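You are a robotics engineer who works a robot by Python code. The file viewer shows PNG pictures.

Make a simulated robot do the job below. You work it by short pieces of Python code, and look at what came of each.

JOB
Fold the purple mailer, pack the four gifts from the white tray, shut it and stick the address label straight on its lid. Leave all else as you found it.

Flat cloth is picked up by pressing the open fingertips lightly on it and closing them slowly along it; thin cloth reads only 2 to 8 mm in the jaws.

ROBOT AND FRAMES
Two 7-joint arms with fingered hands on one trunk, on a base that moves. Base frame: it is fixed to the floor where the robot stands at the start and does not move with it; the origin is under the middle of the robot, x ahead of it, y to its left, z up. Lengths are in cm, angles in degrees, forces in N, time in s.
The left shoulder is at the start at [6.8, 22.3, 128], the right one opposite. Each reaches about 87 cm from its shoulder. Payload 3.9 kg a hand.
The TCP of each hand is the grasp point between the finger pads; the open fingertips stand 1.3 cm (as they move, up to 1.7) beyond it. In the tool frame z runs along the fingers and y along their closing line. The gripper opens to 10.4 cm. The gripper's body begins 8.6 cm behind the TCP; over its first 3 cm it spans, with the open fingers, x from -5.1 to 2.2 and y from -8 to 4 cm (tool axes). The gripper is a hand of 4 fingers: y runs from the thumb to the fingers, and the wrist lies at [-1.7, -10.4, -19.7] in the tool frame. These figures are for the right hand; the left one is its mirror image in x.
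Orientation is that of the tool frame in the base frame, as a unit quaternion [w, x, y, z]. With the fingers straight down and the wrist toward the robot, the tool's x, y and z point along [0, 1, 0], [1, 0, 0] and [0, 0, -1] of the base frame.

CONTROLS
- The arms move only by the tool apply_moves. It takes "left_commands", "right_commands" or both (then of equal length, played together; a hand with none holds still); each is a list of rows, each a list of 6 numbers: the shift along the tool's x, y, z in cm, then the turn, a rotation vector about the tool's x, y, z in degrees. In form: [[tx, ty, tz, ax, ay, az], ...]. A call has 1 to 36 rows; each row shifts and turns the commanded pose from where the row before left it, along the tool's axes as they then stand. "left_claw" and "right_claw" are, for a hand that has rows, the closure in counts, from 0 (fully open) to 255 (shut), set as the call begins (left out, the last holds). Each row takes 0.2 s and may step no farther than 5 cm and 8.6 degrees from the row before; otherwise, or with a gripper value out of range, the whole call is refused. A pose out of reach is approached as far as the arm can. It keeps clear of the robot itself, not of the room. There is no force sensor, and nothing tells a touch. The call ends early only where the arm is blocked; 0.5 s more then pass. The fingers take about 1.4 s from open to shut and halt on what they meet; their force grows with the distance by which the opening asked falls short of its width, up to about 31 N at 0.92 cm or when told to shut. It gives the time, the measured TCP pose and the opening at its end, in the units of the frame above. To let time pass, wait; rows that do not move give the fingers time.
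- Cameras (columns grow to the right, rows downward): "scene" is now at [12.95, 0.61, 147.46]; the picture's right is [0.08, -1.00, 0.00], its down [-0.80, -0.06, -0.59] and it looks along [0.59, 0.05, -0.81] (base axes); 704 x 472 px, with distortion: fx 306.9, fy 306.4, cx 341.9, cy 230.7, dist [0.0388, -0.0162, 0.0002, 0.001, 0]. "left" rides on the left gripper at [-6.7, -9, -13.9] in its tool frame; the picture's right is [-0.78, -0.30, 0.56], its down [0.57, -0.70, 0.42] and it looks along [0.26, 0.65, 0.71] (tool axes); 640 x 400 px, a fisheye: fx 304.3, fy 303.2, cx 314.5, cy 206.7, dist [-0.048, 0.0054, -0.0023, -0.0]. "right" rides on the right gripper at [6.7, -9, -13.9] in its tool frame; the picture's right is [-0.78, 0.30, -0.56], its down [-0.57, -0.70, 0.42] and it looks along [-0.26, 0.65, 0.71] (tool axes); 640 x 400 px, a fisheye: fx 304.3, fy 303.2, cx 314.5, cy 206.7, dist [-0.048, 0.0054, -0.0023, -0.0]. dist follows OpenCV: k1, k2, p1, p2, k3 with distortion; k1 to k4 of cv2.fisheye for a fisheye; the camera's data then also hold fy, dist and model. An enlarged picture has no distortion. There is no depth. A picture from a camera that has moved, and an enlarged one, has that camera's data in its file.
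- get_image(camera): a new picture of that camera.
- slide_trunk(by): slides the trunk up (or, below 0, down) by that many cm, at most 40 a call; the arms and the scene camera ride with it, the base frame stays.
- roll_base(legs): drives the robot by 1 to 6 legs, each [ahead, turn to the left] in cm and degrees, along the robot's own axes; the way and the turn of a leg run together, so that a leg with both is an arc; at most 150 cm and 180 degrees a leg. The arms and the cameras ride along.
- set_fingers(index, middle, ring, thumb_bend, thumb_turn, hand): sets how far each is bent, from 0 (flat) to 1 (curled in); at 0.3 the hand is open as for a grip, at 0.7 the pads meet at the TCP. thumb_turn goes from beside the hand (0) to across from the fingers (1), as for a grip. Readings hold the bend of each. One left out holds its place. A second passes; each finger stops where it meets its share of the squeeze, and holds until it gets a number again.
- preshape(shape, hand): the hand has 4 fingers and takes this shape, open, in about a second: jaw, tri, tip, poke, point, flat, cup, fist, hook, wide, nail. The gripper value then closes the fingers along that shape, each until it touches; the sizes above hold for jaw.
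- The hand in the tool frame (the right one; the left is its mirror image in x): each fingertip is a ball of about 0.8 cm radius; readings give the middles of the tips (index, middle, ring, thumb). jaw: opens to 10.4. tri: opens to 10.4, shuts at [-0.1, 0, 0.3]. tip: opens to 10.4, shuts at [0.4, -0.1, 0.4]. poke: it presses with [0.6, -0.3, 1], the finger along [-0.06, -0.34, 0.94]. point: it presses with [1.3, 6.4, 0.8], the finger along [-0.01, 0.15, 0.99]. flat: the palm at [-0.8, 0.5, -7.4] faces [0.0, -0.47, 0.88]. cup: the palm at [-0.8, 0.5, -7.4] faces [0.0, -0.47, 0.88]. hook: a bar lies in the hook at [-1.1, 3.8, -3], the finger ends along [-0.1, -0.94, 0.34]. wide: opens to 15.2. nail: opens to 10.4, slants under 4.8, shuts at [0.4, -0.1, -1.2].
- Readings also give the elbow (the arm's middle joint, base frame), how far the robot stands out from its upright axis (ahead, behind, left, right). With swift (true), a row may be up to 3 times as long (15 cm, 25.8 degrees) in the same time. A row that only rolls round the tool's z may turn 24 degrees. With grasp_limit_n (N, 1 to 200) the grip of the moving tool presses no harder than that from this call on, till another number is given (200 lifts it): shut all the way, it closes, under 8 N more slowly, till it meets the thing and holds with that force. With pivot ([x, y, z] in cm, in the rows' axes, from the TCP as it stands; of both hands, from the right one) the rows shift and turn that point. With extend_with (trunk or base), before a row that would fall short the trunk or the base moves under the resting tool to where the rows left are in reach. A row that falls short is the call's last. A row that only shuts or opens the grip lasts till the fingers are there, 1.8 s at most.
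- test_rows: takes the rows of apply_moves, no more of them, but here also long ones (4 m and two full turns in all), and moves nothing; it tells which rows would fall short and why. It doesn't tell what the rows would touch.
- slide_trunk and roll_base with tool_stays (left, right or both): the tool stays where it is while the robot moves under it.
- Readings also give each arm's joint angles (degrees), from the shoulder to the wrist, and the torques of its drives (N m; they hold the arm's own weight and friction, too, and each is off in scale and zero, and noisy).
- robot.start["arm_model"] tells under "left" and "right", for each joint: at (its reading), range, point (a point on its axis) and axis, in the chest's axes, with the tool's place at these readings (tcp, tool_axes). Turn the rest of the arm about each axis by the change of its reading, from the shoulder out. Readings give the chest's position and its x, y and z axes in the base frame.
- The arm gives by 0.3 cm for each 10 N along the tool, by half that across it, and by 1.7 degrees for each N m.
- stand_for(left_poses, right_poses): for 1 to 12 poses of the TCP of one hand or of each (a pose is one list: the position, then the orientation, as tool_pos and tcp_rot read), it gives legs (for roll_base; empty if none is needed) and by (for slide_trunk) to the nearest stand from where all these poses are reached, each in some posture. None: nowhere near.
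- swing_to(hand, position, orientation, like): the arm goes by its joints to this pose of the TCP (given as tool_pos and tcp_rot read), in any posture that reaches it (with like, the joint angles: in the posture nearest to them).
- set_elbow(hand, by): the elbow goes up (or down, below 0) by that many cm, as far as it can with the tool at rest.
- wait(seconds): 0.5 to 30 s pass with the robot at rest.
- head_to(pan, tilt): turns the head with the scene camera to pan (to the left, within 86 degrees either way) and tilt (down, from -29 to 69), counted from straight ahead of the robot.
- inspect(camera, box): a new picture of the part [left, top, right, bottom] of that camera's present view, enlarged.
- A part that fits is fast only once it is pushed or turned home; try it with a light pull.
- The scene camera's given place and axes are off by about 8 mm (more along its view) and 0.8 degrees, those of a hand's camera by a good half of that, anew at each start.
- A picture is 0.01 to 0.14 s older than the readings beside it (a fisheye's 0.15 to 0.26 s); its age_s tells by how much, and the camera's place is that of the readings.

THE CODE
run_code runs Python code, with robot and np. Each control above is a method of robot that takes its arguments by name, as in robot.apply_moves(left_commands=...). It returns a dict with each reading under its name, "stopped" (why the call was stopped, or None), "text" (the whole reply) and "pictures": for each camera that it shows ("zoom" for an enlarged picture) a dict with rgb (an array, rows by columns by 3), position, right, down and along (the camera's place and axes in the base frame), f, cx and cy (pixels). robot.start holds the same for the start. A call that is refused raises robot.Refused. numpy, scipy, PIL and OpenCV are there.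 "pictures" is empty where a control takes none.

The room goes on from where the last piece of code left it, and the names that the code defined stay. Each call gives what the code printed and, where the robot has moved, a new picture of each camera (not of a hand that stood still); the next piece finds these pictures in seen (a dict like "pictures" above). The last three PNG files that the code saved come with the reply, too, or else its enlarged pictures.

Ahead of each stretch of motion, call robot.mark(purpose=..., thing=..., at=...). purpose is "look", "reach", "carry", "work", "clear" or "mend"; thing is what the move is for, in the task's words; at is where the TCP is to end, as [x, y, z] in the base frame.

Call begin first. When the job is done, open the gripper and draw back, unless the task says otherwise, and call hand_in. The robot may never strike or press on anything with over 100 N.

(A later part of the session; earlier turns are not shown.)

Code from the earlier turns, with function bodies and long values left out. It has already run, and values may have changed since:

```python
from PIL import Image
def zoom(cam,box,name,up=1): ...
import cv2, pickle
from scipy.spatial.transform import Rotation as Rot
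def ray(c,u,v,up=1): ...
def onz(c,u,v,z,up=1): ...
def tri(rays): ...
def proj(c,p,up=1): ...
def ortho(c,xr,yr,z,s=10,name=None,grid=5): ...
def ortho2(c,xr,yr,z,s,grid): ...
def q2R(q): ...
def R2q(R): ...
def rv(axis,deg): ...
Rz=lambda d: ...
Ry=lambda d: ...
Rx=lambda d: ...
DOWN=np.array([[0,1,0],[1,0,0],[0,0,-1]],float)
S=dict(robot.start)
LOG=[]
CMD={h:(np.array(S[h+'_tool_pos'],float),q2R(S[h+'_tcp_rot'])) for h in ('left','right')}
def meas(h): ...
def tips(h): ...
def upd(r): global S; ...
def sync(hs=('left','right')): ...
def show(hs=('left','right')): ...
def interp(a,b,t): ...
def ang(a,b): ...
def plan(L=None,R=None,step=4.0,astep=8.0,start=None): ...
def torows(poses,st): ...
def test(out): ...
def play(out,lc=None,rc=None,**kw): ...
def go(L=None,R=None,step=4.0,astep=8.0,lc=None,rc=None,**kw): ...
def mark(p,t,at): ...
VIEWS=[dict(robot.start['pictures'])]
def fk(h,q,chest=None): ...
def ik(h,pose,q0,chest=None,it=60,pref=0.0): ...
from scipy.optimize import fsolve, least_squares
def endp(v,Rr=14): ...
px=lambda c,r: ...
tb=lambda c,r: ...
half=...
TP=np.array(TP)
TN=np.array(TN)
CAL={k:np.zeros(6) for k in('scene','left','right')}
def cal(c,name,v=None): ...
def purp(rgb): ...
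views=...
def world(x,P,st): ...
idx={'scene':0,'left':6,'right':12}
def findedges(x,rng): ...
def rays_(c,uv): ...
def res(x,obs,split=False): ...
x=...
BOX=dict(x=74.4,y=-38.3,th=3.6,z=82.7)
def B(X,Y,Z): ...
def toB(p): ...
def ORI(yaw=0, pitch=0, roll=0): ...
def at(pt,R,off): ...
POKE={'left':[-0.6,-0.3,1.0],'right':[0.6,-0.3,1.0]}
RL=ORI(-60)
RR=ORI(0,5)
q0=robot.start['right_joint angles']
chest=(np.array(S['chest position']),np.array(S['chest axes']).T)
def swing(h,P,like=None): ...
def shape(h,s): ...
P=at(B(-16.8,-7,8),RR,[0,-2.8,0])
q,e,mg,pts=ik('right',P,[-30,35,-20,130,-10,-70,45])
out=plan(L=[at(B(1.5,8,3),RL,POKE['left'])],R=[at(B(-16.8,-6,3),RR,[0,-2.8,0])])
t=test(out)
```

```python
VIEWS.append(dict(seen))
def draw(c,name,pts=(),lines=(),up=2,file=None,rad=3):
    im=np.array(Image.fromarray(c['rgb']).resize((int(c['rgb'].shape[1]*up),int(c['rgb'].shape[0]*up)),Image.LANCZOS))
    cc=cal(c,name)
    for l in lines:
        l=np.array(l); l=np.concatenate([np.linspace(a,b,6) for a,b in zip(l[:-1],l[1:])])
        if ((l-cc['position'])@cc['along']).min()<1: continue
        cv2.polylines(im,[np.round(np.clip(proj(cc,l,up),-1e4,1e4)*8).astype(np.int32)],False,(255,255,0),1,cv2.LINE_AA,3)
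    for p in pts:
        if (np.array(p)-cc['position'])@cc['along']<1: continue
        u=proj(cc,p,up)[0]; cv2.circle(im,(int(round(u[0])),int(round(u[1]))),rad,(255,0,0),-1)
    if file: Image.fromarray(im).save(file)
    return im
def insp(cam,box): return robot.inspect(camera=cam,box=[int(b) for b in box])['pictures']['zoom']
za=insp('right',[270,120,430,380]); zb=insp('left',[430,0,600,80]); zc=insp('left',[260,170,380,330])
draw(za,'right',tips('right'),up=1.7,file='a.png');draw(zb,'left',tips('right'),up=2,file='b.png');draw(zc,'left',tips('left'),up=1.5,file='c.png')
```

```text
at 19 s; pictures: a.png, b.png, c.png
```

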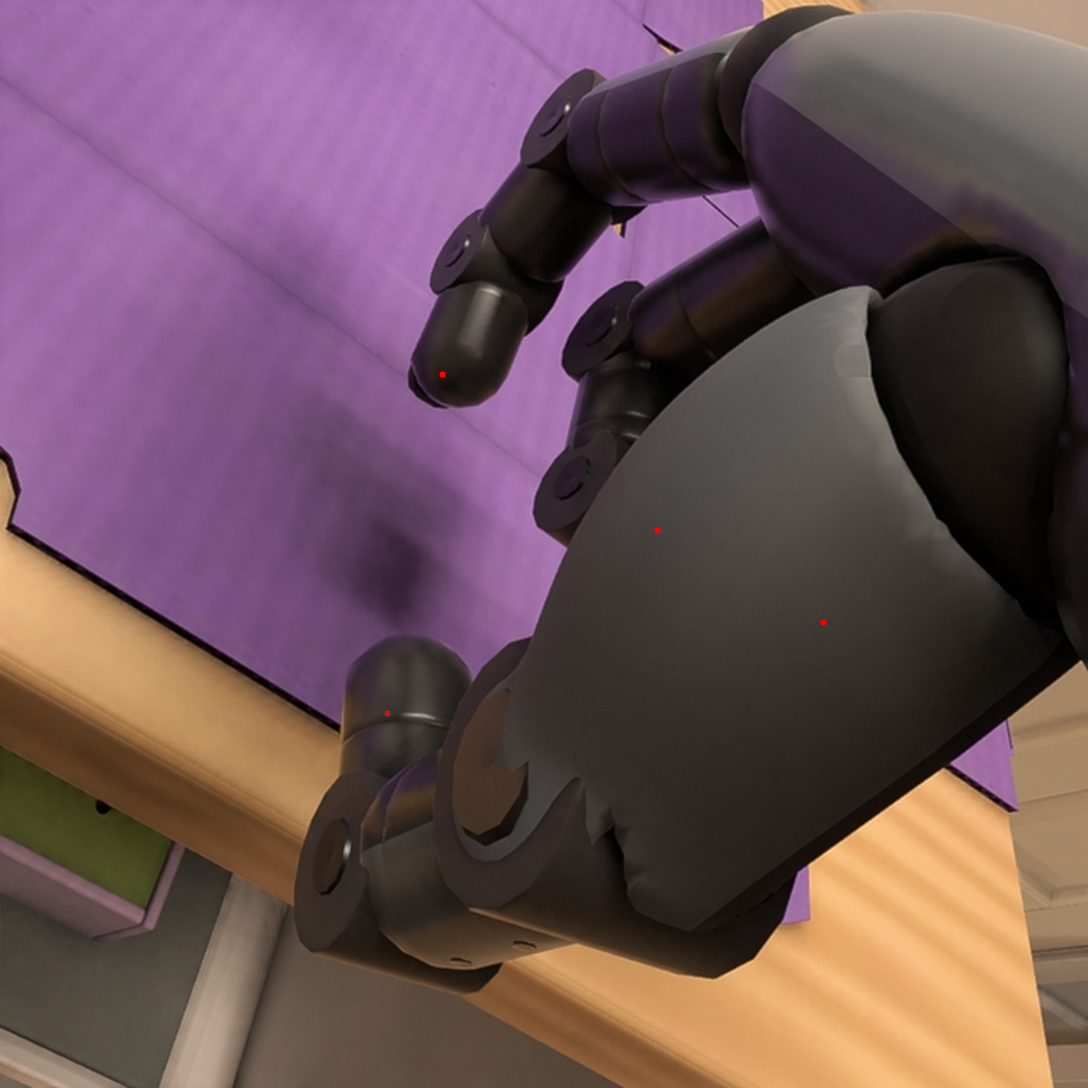

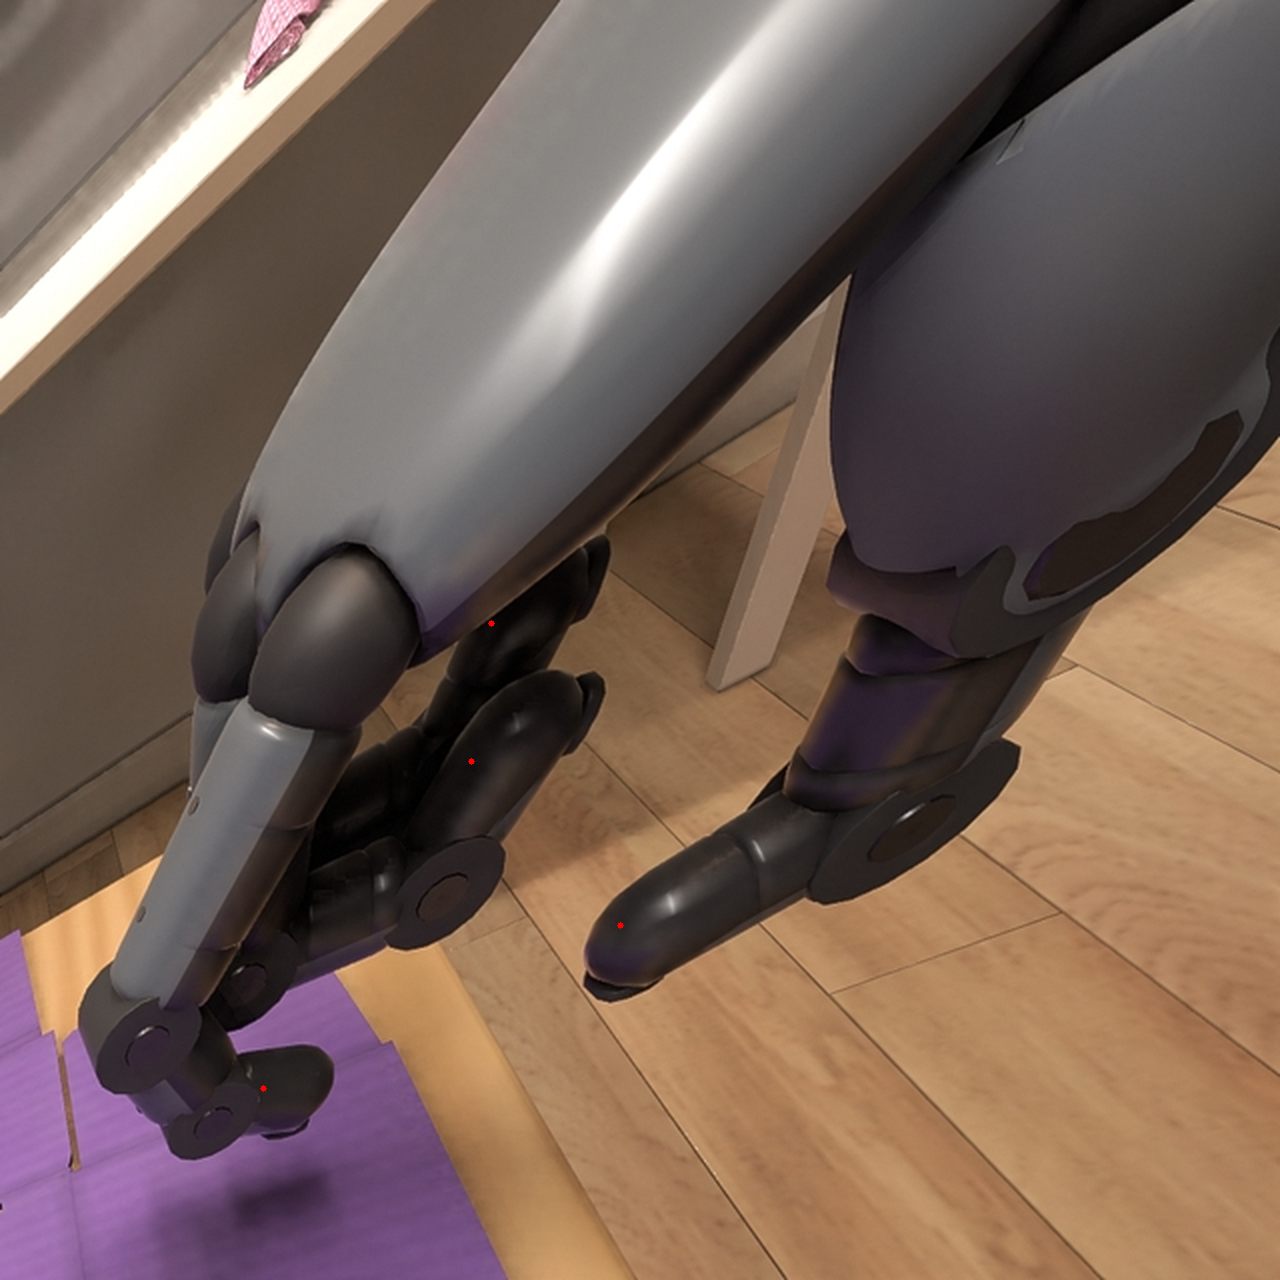

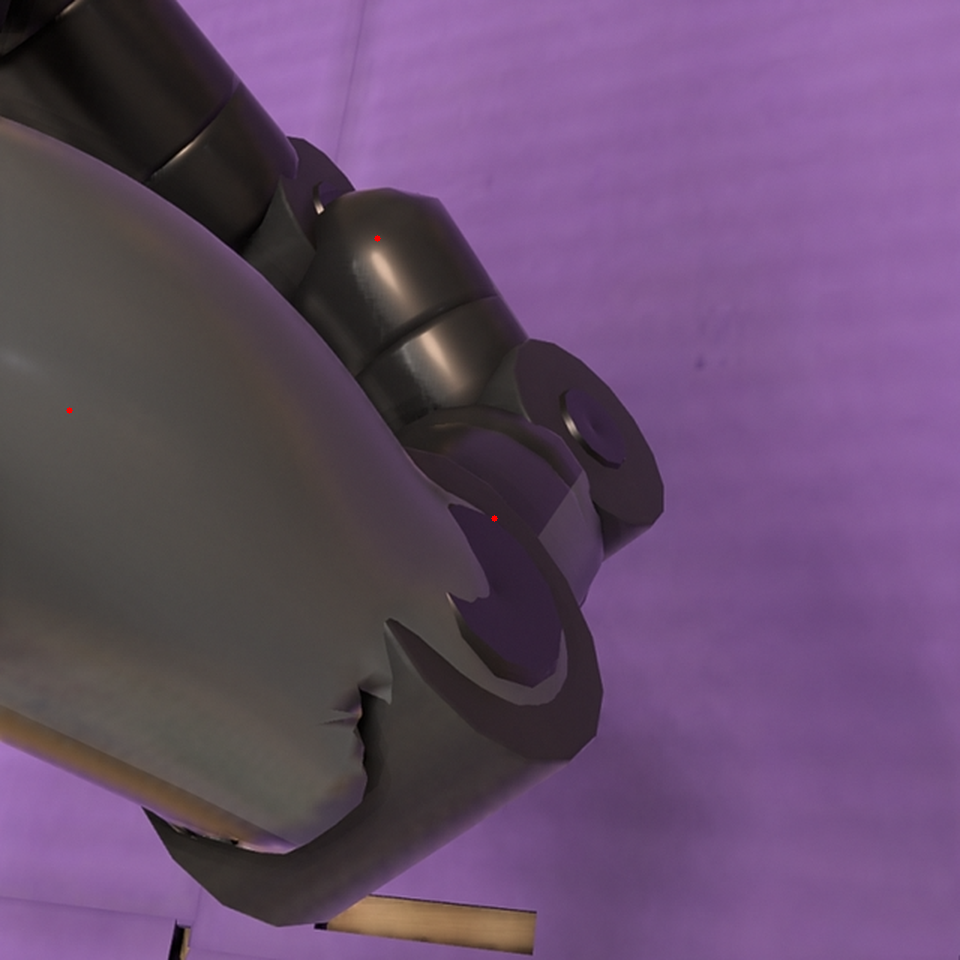

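```python
Z3={'r':insp('right',[40,0,330,290]),'l':insp('left',[330,20,620,390]),'l2':insp('left',[150,200,420,400])}
views+= [('right',VIEWS[3]['right'],1),('left',VIEWS[3]['left'],1),('left',Z3['l'],1)]
x=np.r_[x,0,0,0]
corr={'iPIP':((557,117),(148,1048)),'iDIP':((458,246),(212,1123)),'tIP':((332,855),(908,827)),'mDIP':((571,477),(443,900)),'mPIP':((600,326),(247,983)),'iball':((457,362),(298,1081)),'tball':((407,700),(630,940))}
def res2(x,obs):
    ca=cal(za,'right',x[12:18]); cb=cal(zb,'left',x[6:12]); e=[]
    for k,(a,b) in corr.items():
        o1,d1=ray(ca,*a,1.7);o2,d2=ray(cb,*b,2); n=np.cross(d1,d2); e.append((o1-o2)@n/np.linalg.norm(n)/0.08)
    return np.r_[res(x,obs),e]
for rng in (1.5,0.9,0.7):
    obs=findedges(x,rng); sol=least_squares(res2,x,args=(obs,),loss='soft_l1'); x=sol.x
    print(rng,[len(o) for o in obs],[round(float(np.std(r_))*0.12,2) for r_ in res(x,obs,True)])
print(x[:18].reshape(3,6),x[18:23],x[22],x[23:]); print(np.sqrt(np.diag(np.linalg.inv(sol.jac.T@sol.jac)))[:26]*2)
for k in idx: CAL[k]=x[idx[k]:idx[k]+6].copy()
p,R=meas('right')
for k,(a,b) in corr.items():
    w,e=tri([ray(cal(za,'right'),*a,1.7),ray(cal(zb,'left'),*b,2)]); print(k,(w-p)@R,e)
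```

```text
1.5 [160, 155, 86, 139, 86, 57, 164, 131, 149, 140, 120, 43, 49, 73] [0.07, 0.06, 0.12, 0.06, 0.18, 0.08, 0.09, 0.08, 0.08, 0.1, 0.08, 0.13, 0.13, 0.12]
0.9 [161, 156, 79, 112, 65, 51, 164, 132, 156, 120, 120, 41, 64, 88] [0.07, 0.06, 0.1, 0.06, 0.11, 0.05, 0.09, 0.07, 0.08, 0.07, 0.06, 0.11, 0.08, 0.07]
0.7 [163, 134, 75, 88, 56, 36, 164, 115, 136, 110, 99, 39, 65, 85] [0.07, 0.06, 0.08, 0.06, 0.06, 0.04, 0.09, 0.06, 0.07, 0.06, 0.05, 0.08, 0.07, 0.06]
[[ 0.57 -0.63  1.1   0.52  0.37 -0.7 ]
 [-0.67 -0.02 -0.17 -0.16  0.78 -0.06]
 [ 0.21 -0.39  1.39 -0.18 -0.59 -0.25]] [ 75.14 -38.39   3.3   82.87   1.  ] 0.9966572226085524 [-0.08  0.22  0.25 -0.01 -0.07  0.03 -0.1   0.04 -0.03  0.02 -0.    0.06  0.03 -0.02 -0.12 -0.08 -0.07]
[0.21 0.32 0.42 0.08 0.13 0.08 0.27 0.19 0.34 0.07 0.08 0.07 0.29 0.25 0.35 0.09 0.09 0.07 0.09 0.11 0.1  0.46 0.   0.07 0.08 0.06]
iPIP [ 2.17  5.46 -4.45] [0.09, 0.09]
iDIP [ 1.97  4.31 -2.29] [0.08, 0.08]
tIP [ 0.73 -4.52 -2.35] [0.08, 0.08]
mDIP [-0.2   0.7  -3.53] [0.11, 0.11]
mPIP [-0.12  3.51 -3.49] [0.08, 0.08]
iball [ 1.09  2.73 -1.87] [0.06, 0.06]
tball [-0.03 -2.18 -1.56] [0.06, 0.06]
at 19 s; pictures: 035_zoom.png, 036_zoom.png, 037_zoom.png
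```

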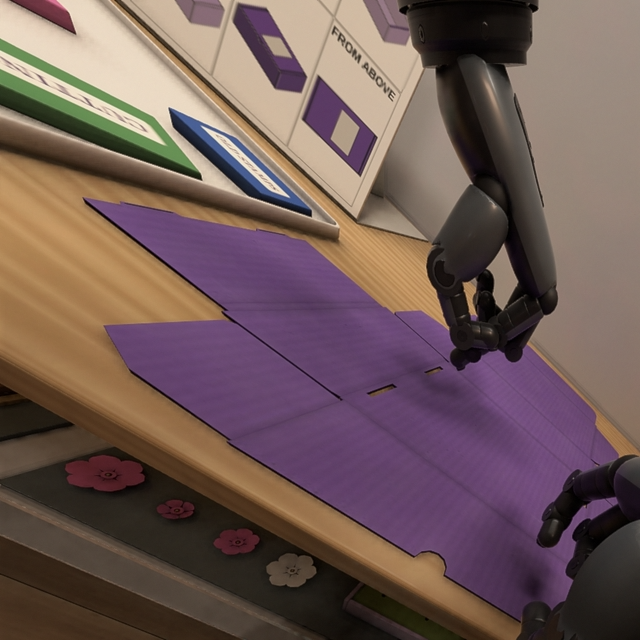

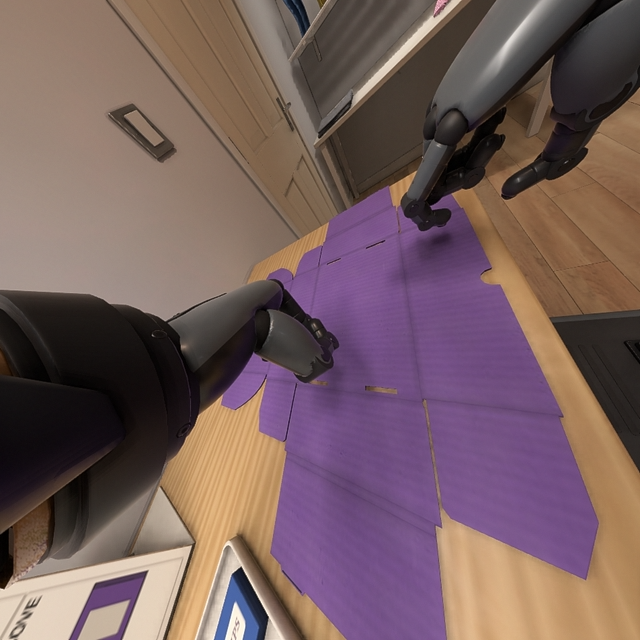

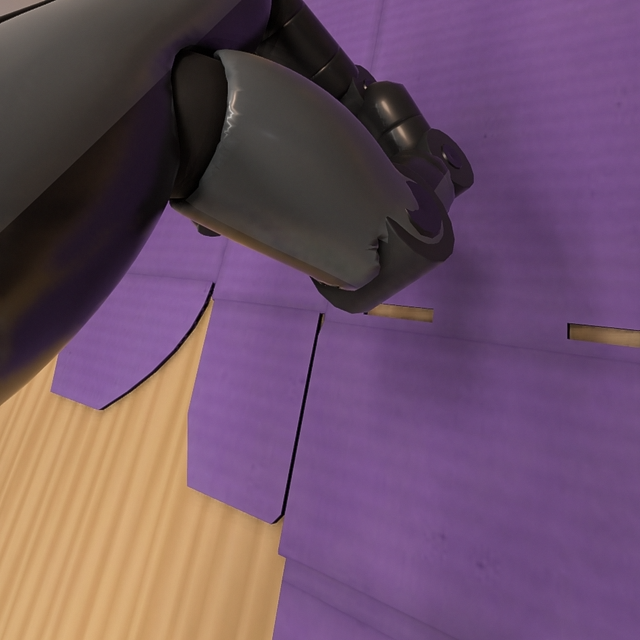

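```python
BOX.update(x=75.0,y=-38.35,th=3.3)
mark('reach','purple mailer: hold its floor',B(1.5,8,1))
def line(h):
    p,R=meas(h); print(h[0],'cmdz %.2f'%CMD[h][0][2],'err',p-CMD[h][0],np.degrees(Rot.from_matrix(R@CMD[h][1].T).as_rotvec()),'tau',S[h+'_joint torques'],'tips',S[h+'_fingertips'][0],S[h+'_fingertips'][3])
tau0=S['left_joint torques'][5]
for Z in (0.6,0.25,-0.1,-0.4,-0.7):
    go(L=[at(B(1.5,8,Z),RL,POKE['left'])],step=1.3); line('left')
    if abs(S['left_joint torques'][5]-tau0)>0.4 or meas('left')[0][2]-CMD['left'][0][2]>0.15: break
```

```text
l cmdz 84.30 err [-0.11 -0.04 -0.12] [-0.25  0.04 -0.14] tau [9.24, 1.3, 5.03, 8.35, -0.51, 0.67, 0.0] tips [-0.52, -1.05, -0.17] [-1.82, 0.04, -3.44]
l cmdz 83.95 err [ 0.05 -0.06 -0.02] [ 0.03 -0.11  0.01] tau [9.32, 1.15, 4.98, 8.42, -0.44, 0.56, -0.02] tips [-0.52, -1.05, -0.17] [-1.82, 0.04, -3.44]
l cmdz 83.60 err [-0.04 -0.1  -0.17] [-0.    0.    0.01] tau [9.27, 1.04, 4.87, 8.08, -0.42, 0.63, -0.01] tips [-0.52, -1.05, -0.17] [-1.82, 0.04, -3.44]
l cmdz 83.30 err [-0.08  0.02 -0.1 ] [-0.    0.    0.01] tau [9.44, 1.08, 4.9, 8.0, -0.42, 0.61, -0.04] tips [-0.52, -1.05, -0.17] [-1.82, 0.04, -3.44]
l cmdz 83.00 err [ 0.07 -0.1  -0.06] [-0.    0.    0.01] tau [9.13, 1.61, 4.67, 8.15, -0.35, 0.52, 0.0] tips [-0.52, -1.05, -0.17] [-1.73, -0.06, -3.35]
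at 22 s; pictures: scene, left
```

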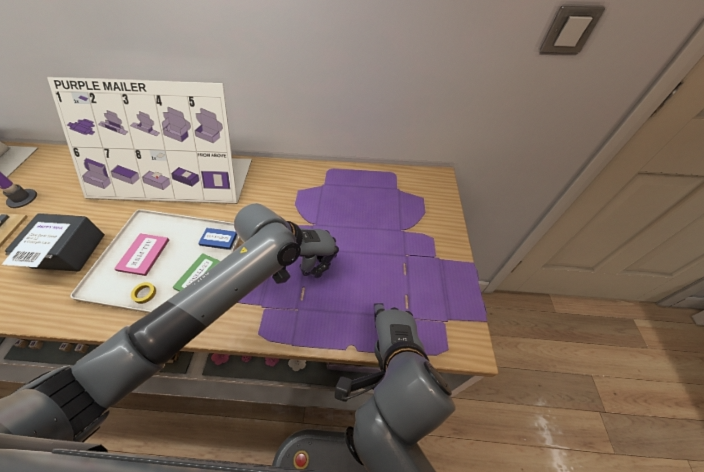

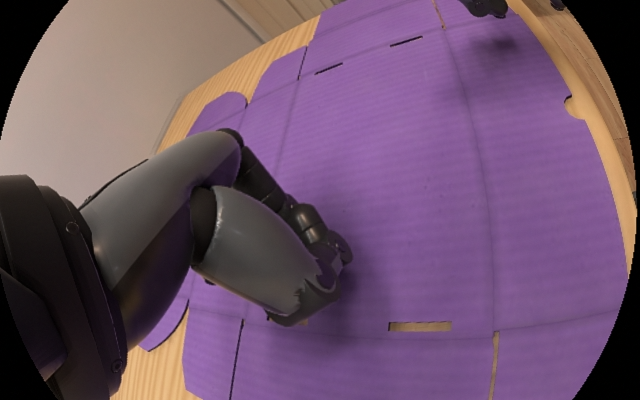

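```python
VIEWS.append(dict(seen))
p,R=meas('left'); tip=p+R@np.array(POKE['left'])
c=robot.get_image(camera='right')['pictures']['right']
u=proj(cal(c,'right'),tip)[0]; print(u,tip)
z1=insp('right',[u[0]-45,u[1]-45,u[0]+45,u[1]+35]); draw(z1,'right',[tip,tips('left')[0]],up=1.5,file='a.png')
u=proj(cal(seen['scene'],'scene'),tip)[0]
z2=insp('scene',[u[0]-40,u[1]-40,u[0]+40,u[1]+25]); draw(z2,'scene',[tip,*tips('left')],up=1.5,file='b.png')
```

```text
[224.33  74.37] [ 76.1  -30.37  81.94]
at 22 s; pictures: a.png, b.png
```

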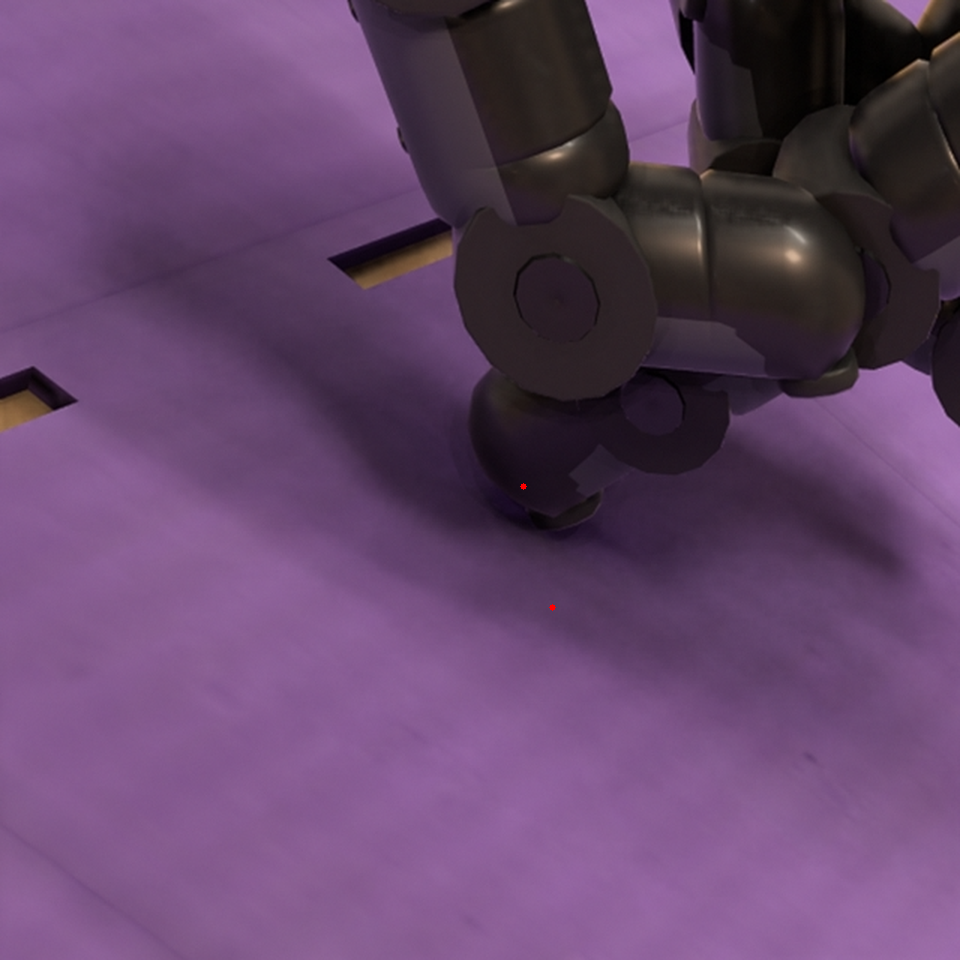

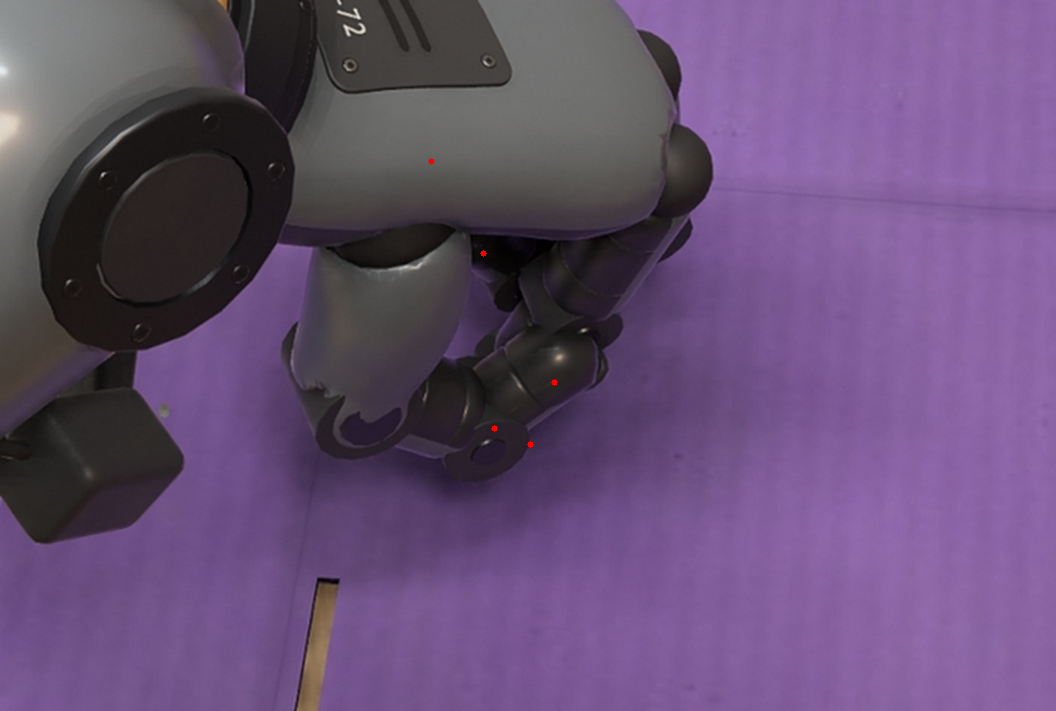

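```python
for Z in (-1.0,-1.3,-1.6,-1.9,-2.2):
    go(L=[at(B(1.5,8,Z),RL,POKE['left'])],step=1.3); line('left')
    if abs(S['left_joint torques'][5]-tau0)>0.4 or meas('left')[0][2]-CMD['left'][0][2]>0.15 or abs(S['left_fingertips'][0][2]+0.17)>0.15: break
```

```text
l cmdz 82.70 err [ 0.05 -0.03  0.19] [ 0.03 -0.11  0.01] tau [7.53, 1.82, 3.79, 6.94, -0.24, 0.22, 0.0] tips [-0.58, -1.43, -0.36] [-1.78, 0.14, -3.33]
at 23 s; pictures: scene
```

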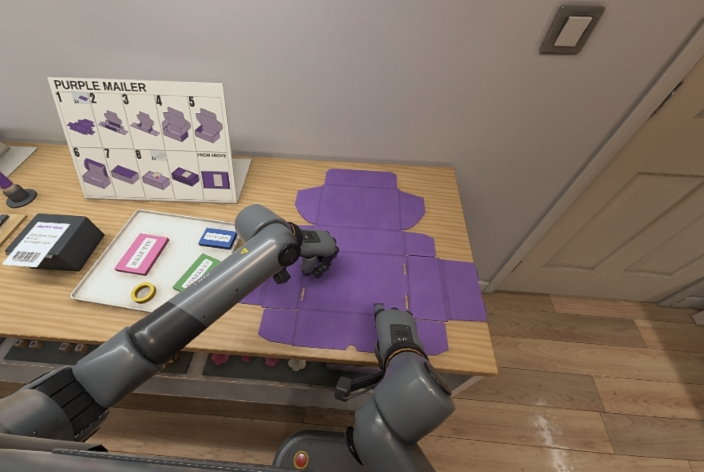

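```python
Z4={'l':robot.get_image(camera='left')['pictures']['left']}
seg=[];k=0
for a,b in zip(half[:-1],half[1:]):
    if a is None or b is None: continue
    Ln=np.linalg.norm(np.array(b)-a)
    if Ln<1: continue
    seg+=[k]*(2*max(1,int(Ln/1.0))); k+=1
seg=np.array(seg); NS=k; nv=len(views)
def camv(y,vi):
    name,c,st=views[vi]; v=y[idx[name]:idx[name]+6]+y[o_v+6*vi:o_v+6*vi+6]
    cc=cal(c,name,v); return cc
o_b=26; o_v=26+nv; o_s=o_v+6*nv; o_f=o_s+NS
XY=[None]*nv
def res3(y,obs,split=False):
    out=[]
    for vi,((name,c,st),o) in enumerate(zip(views,obs)):
        cc=camv(y,vi); xy=XY[vi]*(1+y[o_f+idx[name]//6]); d=xy[:,:1]*cc['right']+xy[:,1:]*cc['down']+cc['along']; ii=o[:,0].astype(int)
        Pw=world(y,TP[ii]+TN[ii]*y[o_s+seg[ii]][:,None],st); N=np.c_[TN[ii]@Rz(y[20])[:2,:2].T,np.zeros(len(ii))]
        zz=y[21]-0.2*((N*d).sum(1)<0)
        hit=cc['position']+d*((zz-cc['position'][2])/d[:,2])[:,None]
        out.append((((hit-Pw)*N).sum(1)-y[26+vi])/0.08)
    if split: return out
    pr=np.r_[y[0:3]/[.5,.5,.8],y[3:6]/.55,y[6:9]/.3,y[9:12]/.35,y[12:15]/.3,y[15:18]/.35,y[23:26]/[.1,.1,.1],y[26:o_v]/0.05,(y[o_v:o_s].reshape(-1,6)/[.06,.06,.06,.1,.1,.1]).ravel(),y[o_s:o_f]/0.1,y[o_f:]/FS,(y[21]-82.15)/0.1]
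    return np.r_[np.concatenate(out),pr*1.5]
obs=findedges(x,1.0)
for vi,((name,c,st),o) in enumerate(zip(views,obs)):
    e=dict(c); e['right'],e['down'],e['along']=np.eye(3); XY[vi]=rays_(e,o[:,1:])[:,:2]
for FS in (0.0005,0.01):
    y=np.r_[x,np.zeros(6*nv+NS+3)]
    sol=least_squares(res3,y,args=(obs,),loss='soft_l1',max_nfev=40); y=sol.x
    print(FS,sol.cost,[round(float(np.std(r_))*0.08,2) for r_ in res3(y,obs,True)]); print(y[:18].reshape(3,6),y[18:26],y[22],'f',y[o_f:]*100,'\n',y[o_s:o_f]); 
    if FS<0.001: yA=y.copy(); print(y[o_v:o_s].reshape(-1,6))
```

```text
0.0005 107.10353611236071 [0.02, 0.02, 0.04, 0.03, 0.04, 0.04, 0.02, 0.02, 0.02, 0.02, 0.02, 0.01, 0.03, 0.03]
[[ 0.76  0.18  1.16  0.94  0.29 -0.41]
 [-0.21  0.27  0.04  0.07  0.47  0.02]
 [-0.15  0.15  1.47 -0.23 -0.2  -0.  ]] [ 75.19 -38.46   3.1   82.22   1.     0.07  -0.01   0.12] 1.0024840975253364 f [-0.    0.01 -0.01] 
 [ 0.07  0.03 -0.   -0.12  0.06 -0.12 -0.12 -0.13 -0.05 -0.03 -0.   -0.   -0.03 -0.05  0.04  0.21  0.03  0.4 ]
[[-0.01  0.01  0.01  0.04 -0.04 -0.04]
 [-0.03  0.03 -0.02 -0.03 -0.    0.02]
 [-0.01 -0.04 -0.01  0.02 -0.09 -0.04]
 [ 0.    0.02 -0.01 -0.08  0.01  0.03]
 [ 0.02 -0.04  0.    0.06  0.06 -0.04]
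 [ 0.    0.01  0.   -0.04 -0.01  0.02]
 [ 0.02 -0.   -0.01 -0.03  0.05  0.03]
 [ 0.01 -0.05  0.02  0.03 -0.03 -0.04]
 [ 0.02  0.02  0.01 -0.02 -0.05  0.04]
 [ 0.    0.06  0.01 -0.02  0.03  0.02]
 [ 0.02 -0.01  0.01  0.04 -0.01 -0.02]
 [-0.03  0.05  0.   -0.06 -0.02  0.06]
 [-0.01 -0.01 -0.01  0.03  0.06 -0.04]
 [-0.02 -0.01 -0.    0.04  0.06 -0.  ]]
0.01 104.4052911302785 [0.02, 0.02, 0.04, 0.03, 0.04, 0.04, 0.02, 0.02, 0.02, 0.02, 0.02, 0.02, 0.03, 0.03]
[[ 0.73  0.23  0.98  0.98  0.3  -0.42]
 [-0.24  0.26  0.06  0.02  0.47  0.  ]
 [-0.17  0.17  1.4  -0.14 -0.18 -0.  ]] [ 75.21 -38.44   3.12  82.22   1.     0.09  -0.02   0.12] 1.0026357990281918 f [-0.29  0.13 -0.34] 
 [ 0.08  0.04 -0.   -0.13  0.06 -0.12 -0.13 -0.13 -0.05 -0.04 -0.    0.   -0.03 -0.05  0.04  0.21  0.03  0.4 ]
at 23 s; pictures: none, as the robot has not moved
```

```python
y=yA
for k in idx: CAL[k]=y[idx[k]:idx[k]+6].copy()
BOX.update(x=75.19,y=-38.46,th=3.1,z=82.0)
p,R=CMD['right']
corr['tnail']=((405,690),(590,982)); corr['inail']=((437,405),(305,1128)); corr['tMP']=((490,765),(1130,500))
for k,(a,b) in corr.items():
    w,e=tri([ray(cal(za,'right'),*a,1.7),ray(cal(zb,'left'),*b,2)]); print(k,(w-meas('right')[0])@meas('right')[1],e)
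print(S['right_fingertips'])
# hinged model: name:(parent, hinge point, axis(fold up positive), polygon in flat coords)
PAN={'floor':(None,None,None,[(7.92,12.33),(7.92,-12.33),(-7.92,-12.33),(-7.92,12.33)]),
'F':('floor',(-7.92,0),(0,1,0),[(-7.92,12.16),(-15.75,12.16),(-15.75,1.08),(-14.9,0.7),(-14.65,0),(-14.9,-0.7),(-15.75,-1.08),(-15.75,-12.16),(-7.92,-12.16)]),
'B':('floor',(7.92,0),(0,-1,0),[(7.92,12.07),(15.66,12.07),(15.66,-12.07),(7.92,-12.07)]),
'lid':('B',(15.66,0),(0,-1,0),[(15.66,11.25),(31.05,11.25),(31.05,-11.25),(15.66,-11.25)]),
'tuck':('lid',(31.05,0),(0,-1,0),[(31.05,10.72),(36.7,10.72),(37.8,10.3),(38.22,9.2),(38.22,-9.2),(37.8,-10.3),(36.7,-10.72),(31.05,-10.72)])}
for sd,sg in (('L',1),('R',-1)):
    m=lambda l:[(a,b*sg) for a,b in l]; ax=(sg,0,0)
    PAN['Fe'+sd]=('F',(0,12.1*sg),ax,m([(-8.1,12.1),(-15.58,12.1),(-15.2,17.1),(-13.93,19.55),(-8.45,19.55),(-8.18,19.3)]))
    PAN['Be'+sd]=('B',(0,12.05*sg),ax,m([(8.1,12.05),(15.5,12.05),(15.05,17.07),(13.83,19.48),(8.5,19.48),(8.22,19.2)]))
    PAN['O'+sd]=('floor',(0,12.33*sg),ax,m([(8.0,12.33),(8.0,20.25),(-8.0,20.25),(-8.0,12.33)]))
    PAN['S'+sd]=('O'+sd,(0,20.25*sg),ax,m([(7.58,20.25),(7.58,20.88),(-7.58,20.88),(-7.58,20.25)]))
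    PAN['I'+sd]=('S'+sd,(0,20.88*sg),ax,m([(7.58,20.88),(7.28,28.5),(5.6,28.5),(5.55,28.76),(2.75,28.76),(2.7,28.5),(-2.7,28.5),(-2.75,28.76),(-5.55,28.76),(-5.6,28.5),(-7.28,28.5),(-7.58,20.88)]))
    PAN['fl'+sd]=('lid',(0,11.2*sg),ax,m([(15.95,11.25),(16.17,12.54),(17.0,14.0),(19.0,15.91),(22.2,18.07),(27.95,18.07),(30.4,11.25)]))
ANG={k:0. for k in PAN}; HZ=0.1
def T(n,A=None):
    A=A or ANG
    par,hp,ax,_=PAN[n]
    if par is None: return np.eye(3),np.zeros(3)
    Rp,tp=T(par,A); Rh=rv(ax,A[n]); h=np.array([*hp,HZ]); return Rp@Rh, tp+Rp@(h-Rh@h)
def PB(n,X,Y,Z=0.1,A=None):
    R,t=T(n,A); return R@np.array([X,Y,Z])+t
def outline(A=None,Z=0.1):
    ls=[]
    for n,v in PAN.items():
        l=[B(*PB(n,a,b,Z,A)) for a,b in v[3]]; ls.append(l+l[:1])
    for sy in(1,-1):
        for sx in(1,-1):
            l=[B(a*sx,b*sy,0.2) for a,b in[(2.5,11.4),(5.83,11.4),(5.83,11.9),(2.5,11.9),(2.5,11.4)]]; ls.append(l)
    return ls
draw(Z4['l'],'left',lines=outline(Z=0.2),file='a.png')
draw(robot.get_image(camera='right')['pictures']['right'],'right',lines=outline(Z=0.2),file='b.png')
```

```text
iPIP [ 1.98  5.24 -3.87] [0.14, 0.14]
iDIP [ 1.77  4.1  -1.67] [0.13, 0.13]
tIP [ 0.51 -4.86 -1.66] [0.11, 0.11]
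mDIP [-0.43  0.42 -2.92] [0.15, 0.15]
mPIP [-0.35  3.28 -2.89] [0.13, 0.13]
iball [ 0.88  2.49 -1.24] [0.1, 0.1]
tball [-0.26 -2.49 -0.88] [0.09, 0.09]
tnail [-0.41 -2.17 -0.31] [0.18, 0.18]
inail [ 0.63  2.29 -0.14] [0.31, 0.31]
tMP [ 1.13 -4.62 -5.09] [0.07, 0.07]
[[1.01, 2.57, -1.21], [-1.05, -0.27, -4.45], [-2.97, -0.72, -5.41], [0.05, -2.76, -1.29]]
at 23 s; pictures: a.png, b.png
```

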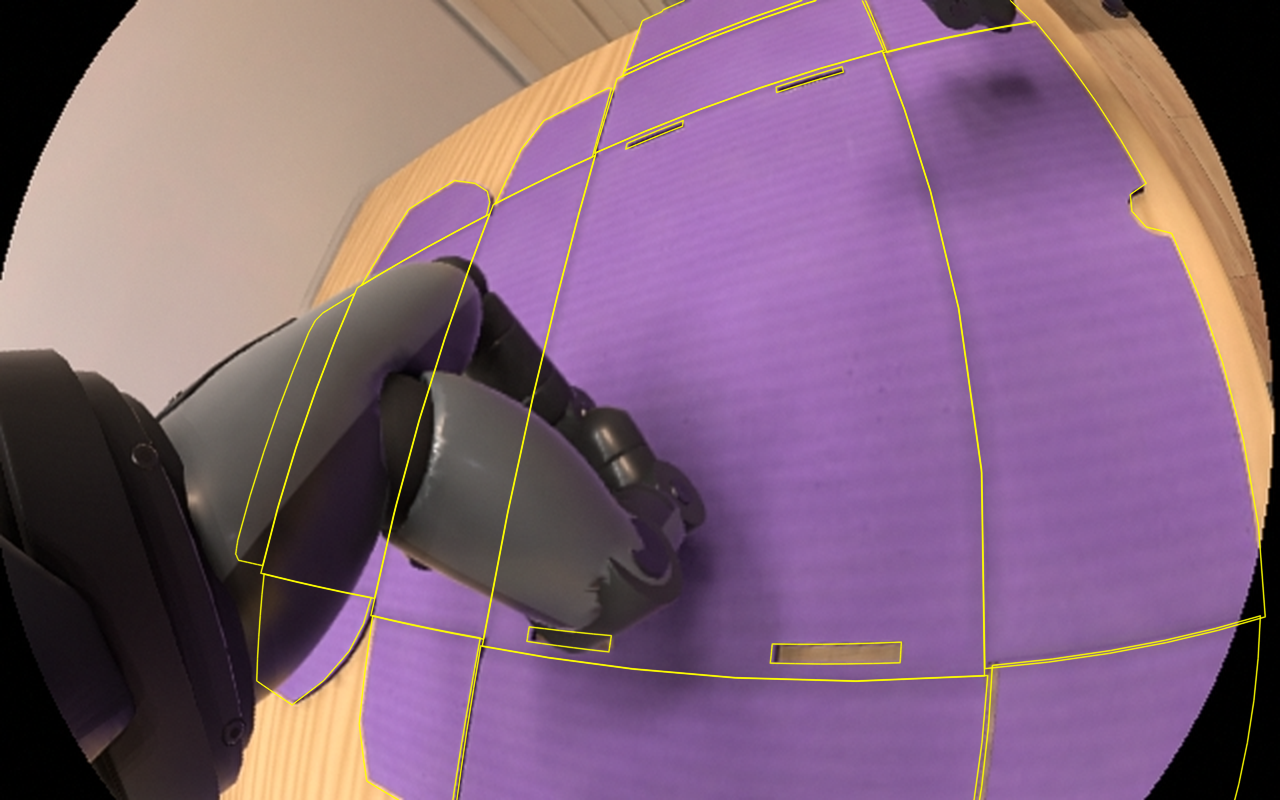

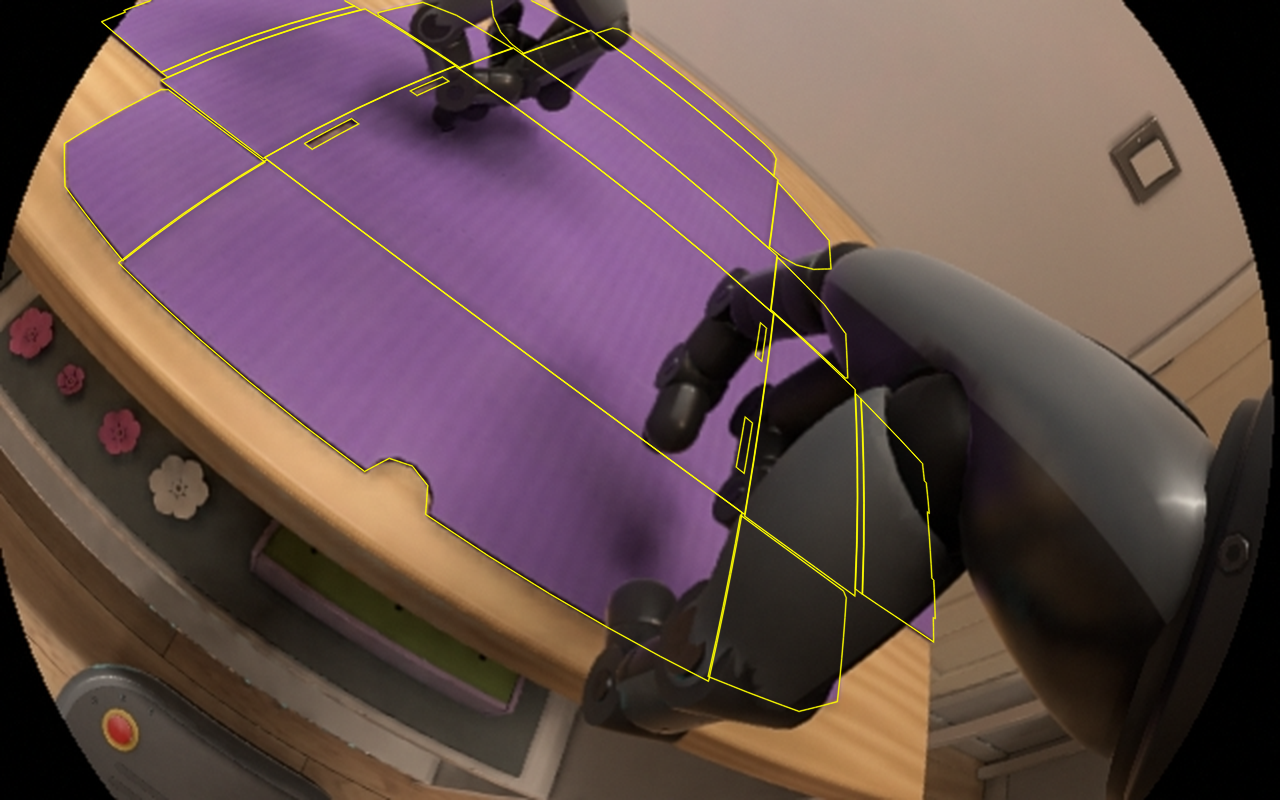

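```python
TN_=np.array([-0.1,-2.3,-0.15]); RR=ORI(0,7)
mark('reach','purple mailer: edge of the front wall',at(B(-16.5,-6,0),RR,TN_)[0])
tau0=S['right_joint torques'][5]
for Z in (0.3,0.05,-0.15,-0.35):
    go(R=[at(B(-16.5,-6,Z),RR,TN_)],step=1.5); line('right')
    if abs(S['right_joint torques'][5]-tau0)>0.15 or S['right_fingertips'][3][2]<-1.42: break
p,R=meas('right'); tip=p+R@TN_
c=robot.get_image(camera='left')['pictures']['left']; u=proj(cal(c,'left'),tip)[0]; print(u)
z1=insp('left',[u[0]-60,max(0,u[1]-50),u[0]+50,u[1]+50]); draw(z1,'left',[tip,tips('right')[3]],up=1.5,file='a.png')
```

```text
r cmdz 82.43 err [ 0.03 -0.    0.07] [-0.11 -0.06  0.06] tau [0.22, -1.48, -0.85, 9.4, -1.26, 0.39, 0.02] tips [1.01, 2.57, -1.21] [0.05, -2.76, -1.29]
r cmdz 82.18 err [-0.01  0.03  0.16] [-0.2  -0.14  0.22] tau [0.19, -1.7, -0.81, 9.35, -1.24, 0.39, -0.04] tips [1.01, 2.57, -1.21] [0.05, -2.76, -1.29]
r cmdz 81.98 err [-0.11  0.09  0.05] [-0.19 -0.14  0.05] tau [0.04, -1.66, -1.06, 9.39, -1.25, 0.43, -0.02] tips [1.01, 2.57, -1.21] [0.05, -2.76, -1.29]
r cmdz 81.78 err [-0.04  0.04  0.13] [-0.11 -0.06  0.06] tau [-0.19, -1.07, -0.58, 8.23, -1.06, 0.07, -0.12] tips [1.01, 2.57, -1.21] [0.05, -2.76, -1.29]
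[552.11  54.36]
at 28 s; pictures: scene, right, left, a.png
```

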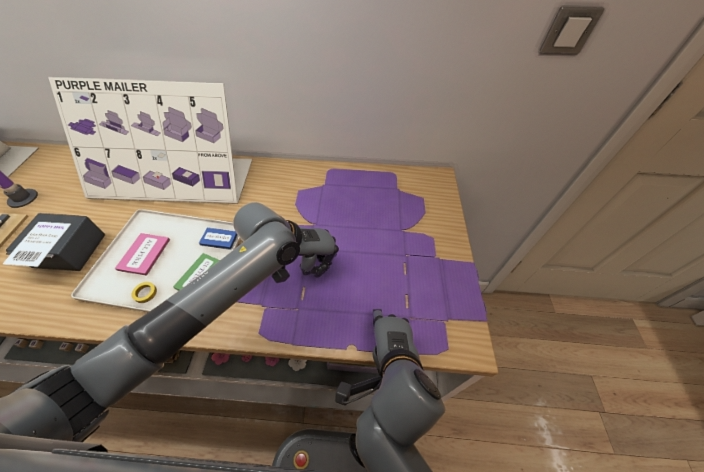

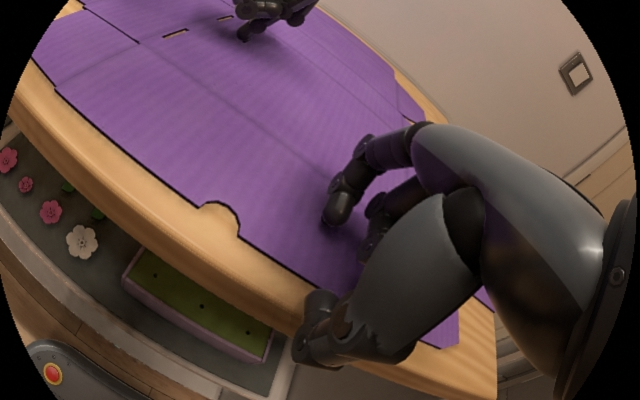

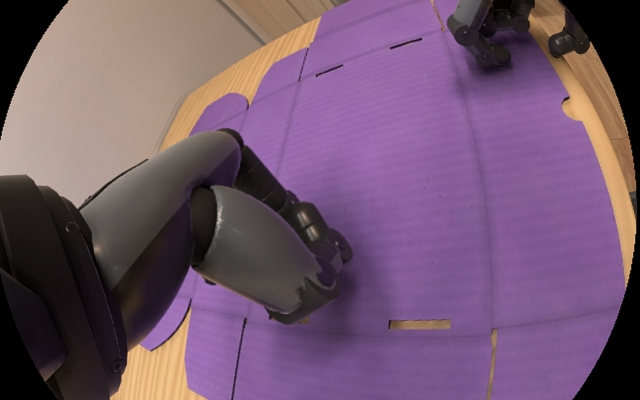

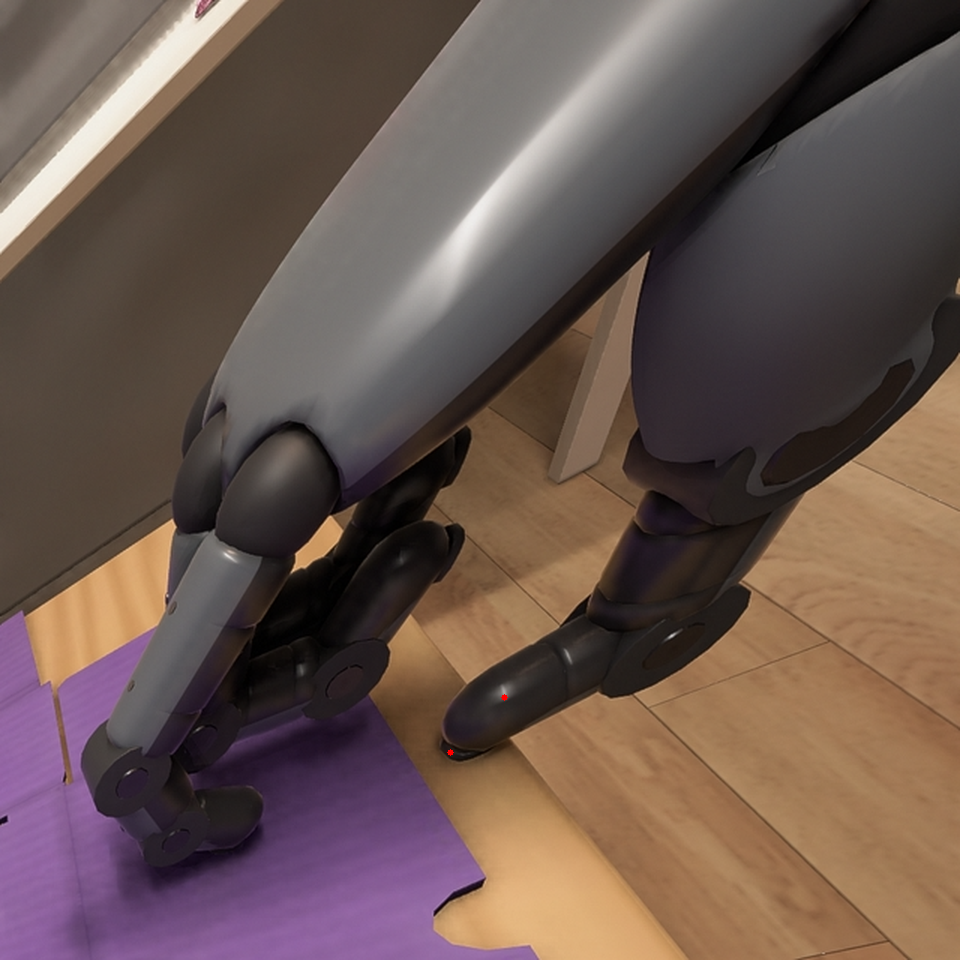

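```python
def force(h,pt,tau_ref,tau=None,w=(.4,.4,.3,.2,.06,.04,.04)):
    q=S[h+'_joint angles']; p,R,pts,axs=fk(h,q)
    J=np.cross(axs,(np.array(pt)-pts)/100); d=np.array(tau if tau is not None else S[h+'_joint torques'])-tau_ref; w=np.array(w)
    F,*_=np.linalg.lstsq(-J/w[:,None],d/w,rcond=None)
    return F@Rz(BOX['th']), float(np.linalg.norm((-J@F-d)/w))
ref=np.mean([l['right_joint torques'] for l in LOG[-4:-1]],0)
p,R=meas('right')
for n,o in (('thumb',TN_),('index',[0.8,2.2,-0.15])): print(n,force('right',p+R@np.array(o),ref),toB(p+R@np.array(o)))
```

```text
thumb (array([0.02, 0.86, 2.58]), 1.2545877076900016) [-16.54  -5.96  -0.22]
index (array([-0.41,  0.62,  2.47]), 1.705481269645485) [-12.07  -5.06   0.33]
at 28 s; pictures: none, as the robot has not moved
```

```python
mark('work','purple mailer: nail under the front wall',at(B(-15.1,-6,-0.3),RR,TN_)[0])
go(R=[at(B(-15.1,-6,-0.33),RR,TN_)],step=0.4); line('right'); line('left')
p,R=meas('right'); tip=p+R@TN_; print(force('right',tip,ref),toB(tip))
def look(cam,pt,half=(50,40),file='a.png',up=1.5,pts=(),lines=()):
    c=robot.get_image(camera=cam)['pictures'][cam]; u=proj(cal(c,cam),pt)[0]; H,W=c['rgb'].shape[:2]
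    z=insp(cam,[max(0,u[0]-half[0]),max(0,u[1]-half[1]),min(W,u[0]+half[0]),min(H,u[1]+half[1])]); draw(z,cam,pts,lines,up=up,file=file); return z
z1=look('left',tip,(35,35),'a.png',lines=outline(Z=0.2))
z2=look('right',tip,(130,100),'b.png',lines=outline(Z=0.2))
```

```text
r cmdz 81.80 err [-0.23 -0.04  0.18] [-0.12  0.27  0.14] tau [2.3, -2.37, 0.15, 7.69, -1.09, 0.82, 0.0] tips [1.01, 2.57, -1.21] [0.03, -3.03, -1.31]
l cmdz 82.70 err [-0.01 -0.05  0.79] [-0.26 -0.32  0.01] tau [5.0, 1.04, 1.14, 4.27, 0.27, -0.12, -0.09] tips [-0.64, -0.12, 0.27] [-1.82, 0.24, -3.36]
(array([-7.6 , -1.05,  7.44]), 2.912416024954346) [-15.33  -6.03  -0.14]
at 29 s; pictures: scene, right, a.png, b.png
```

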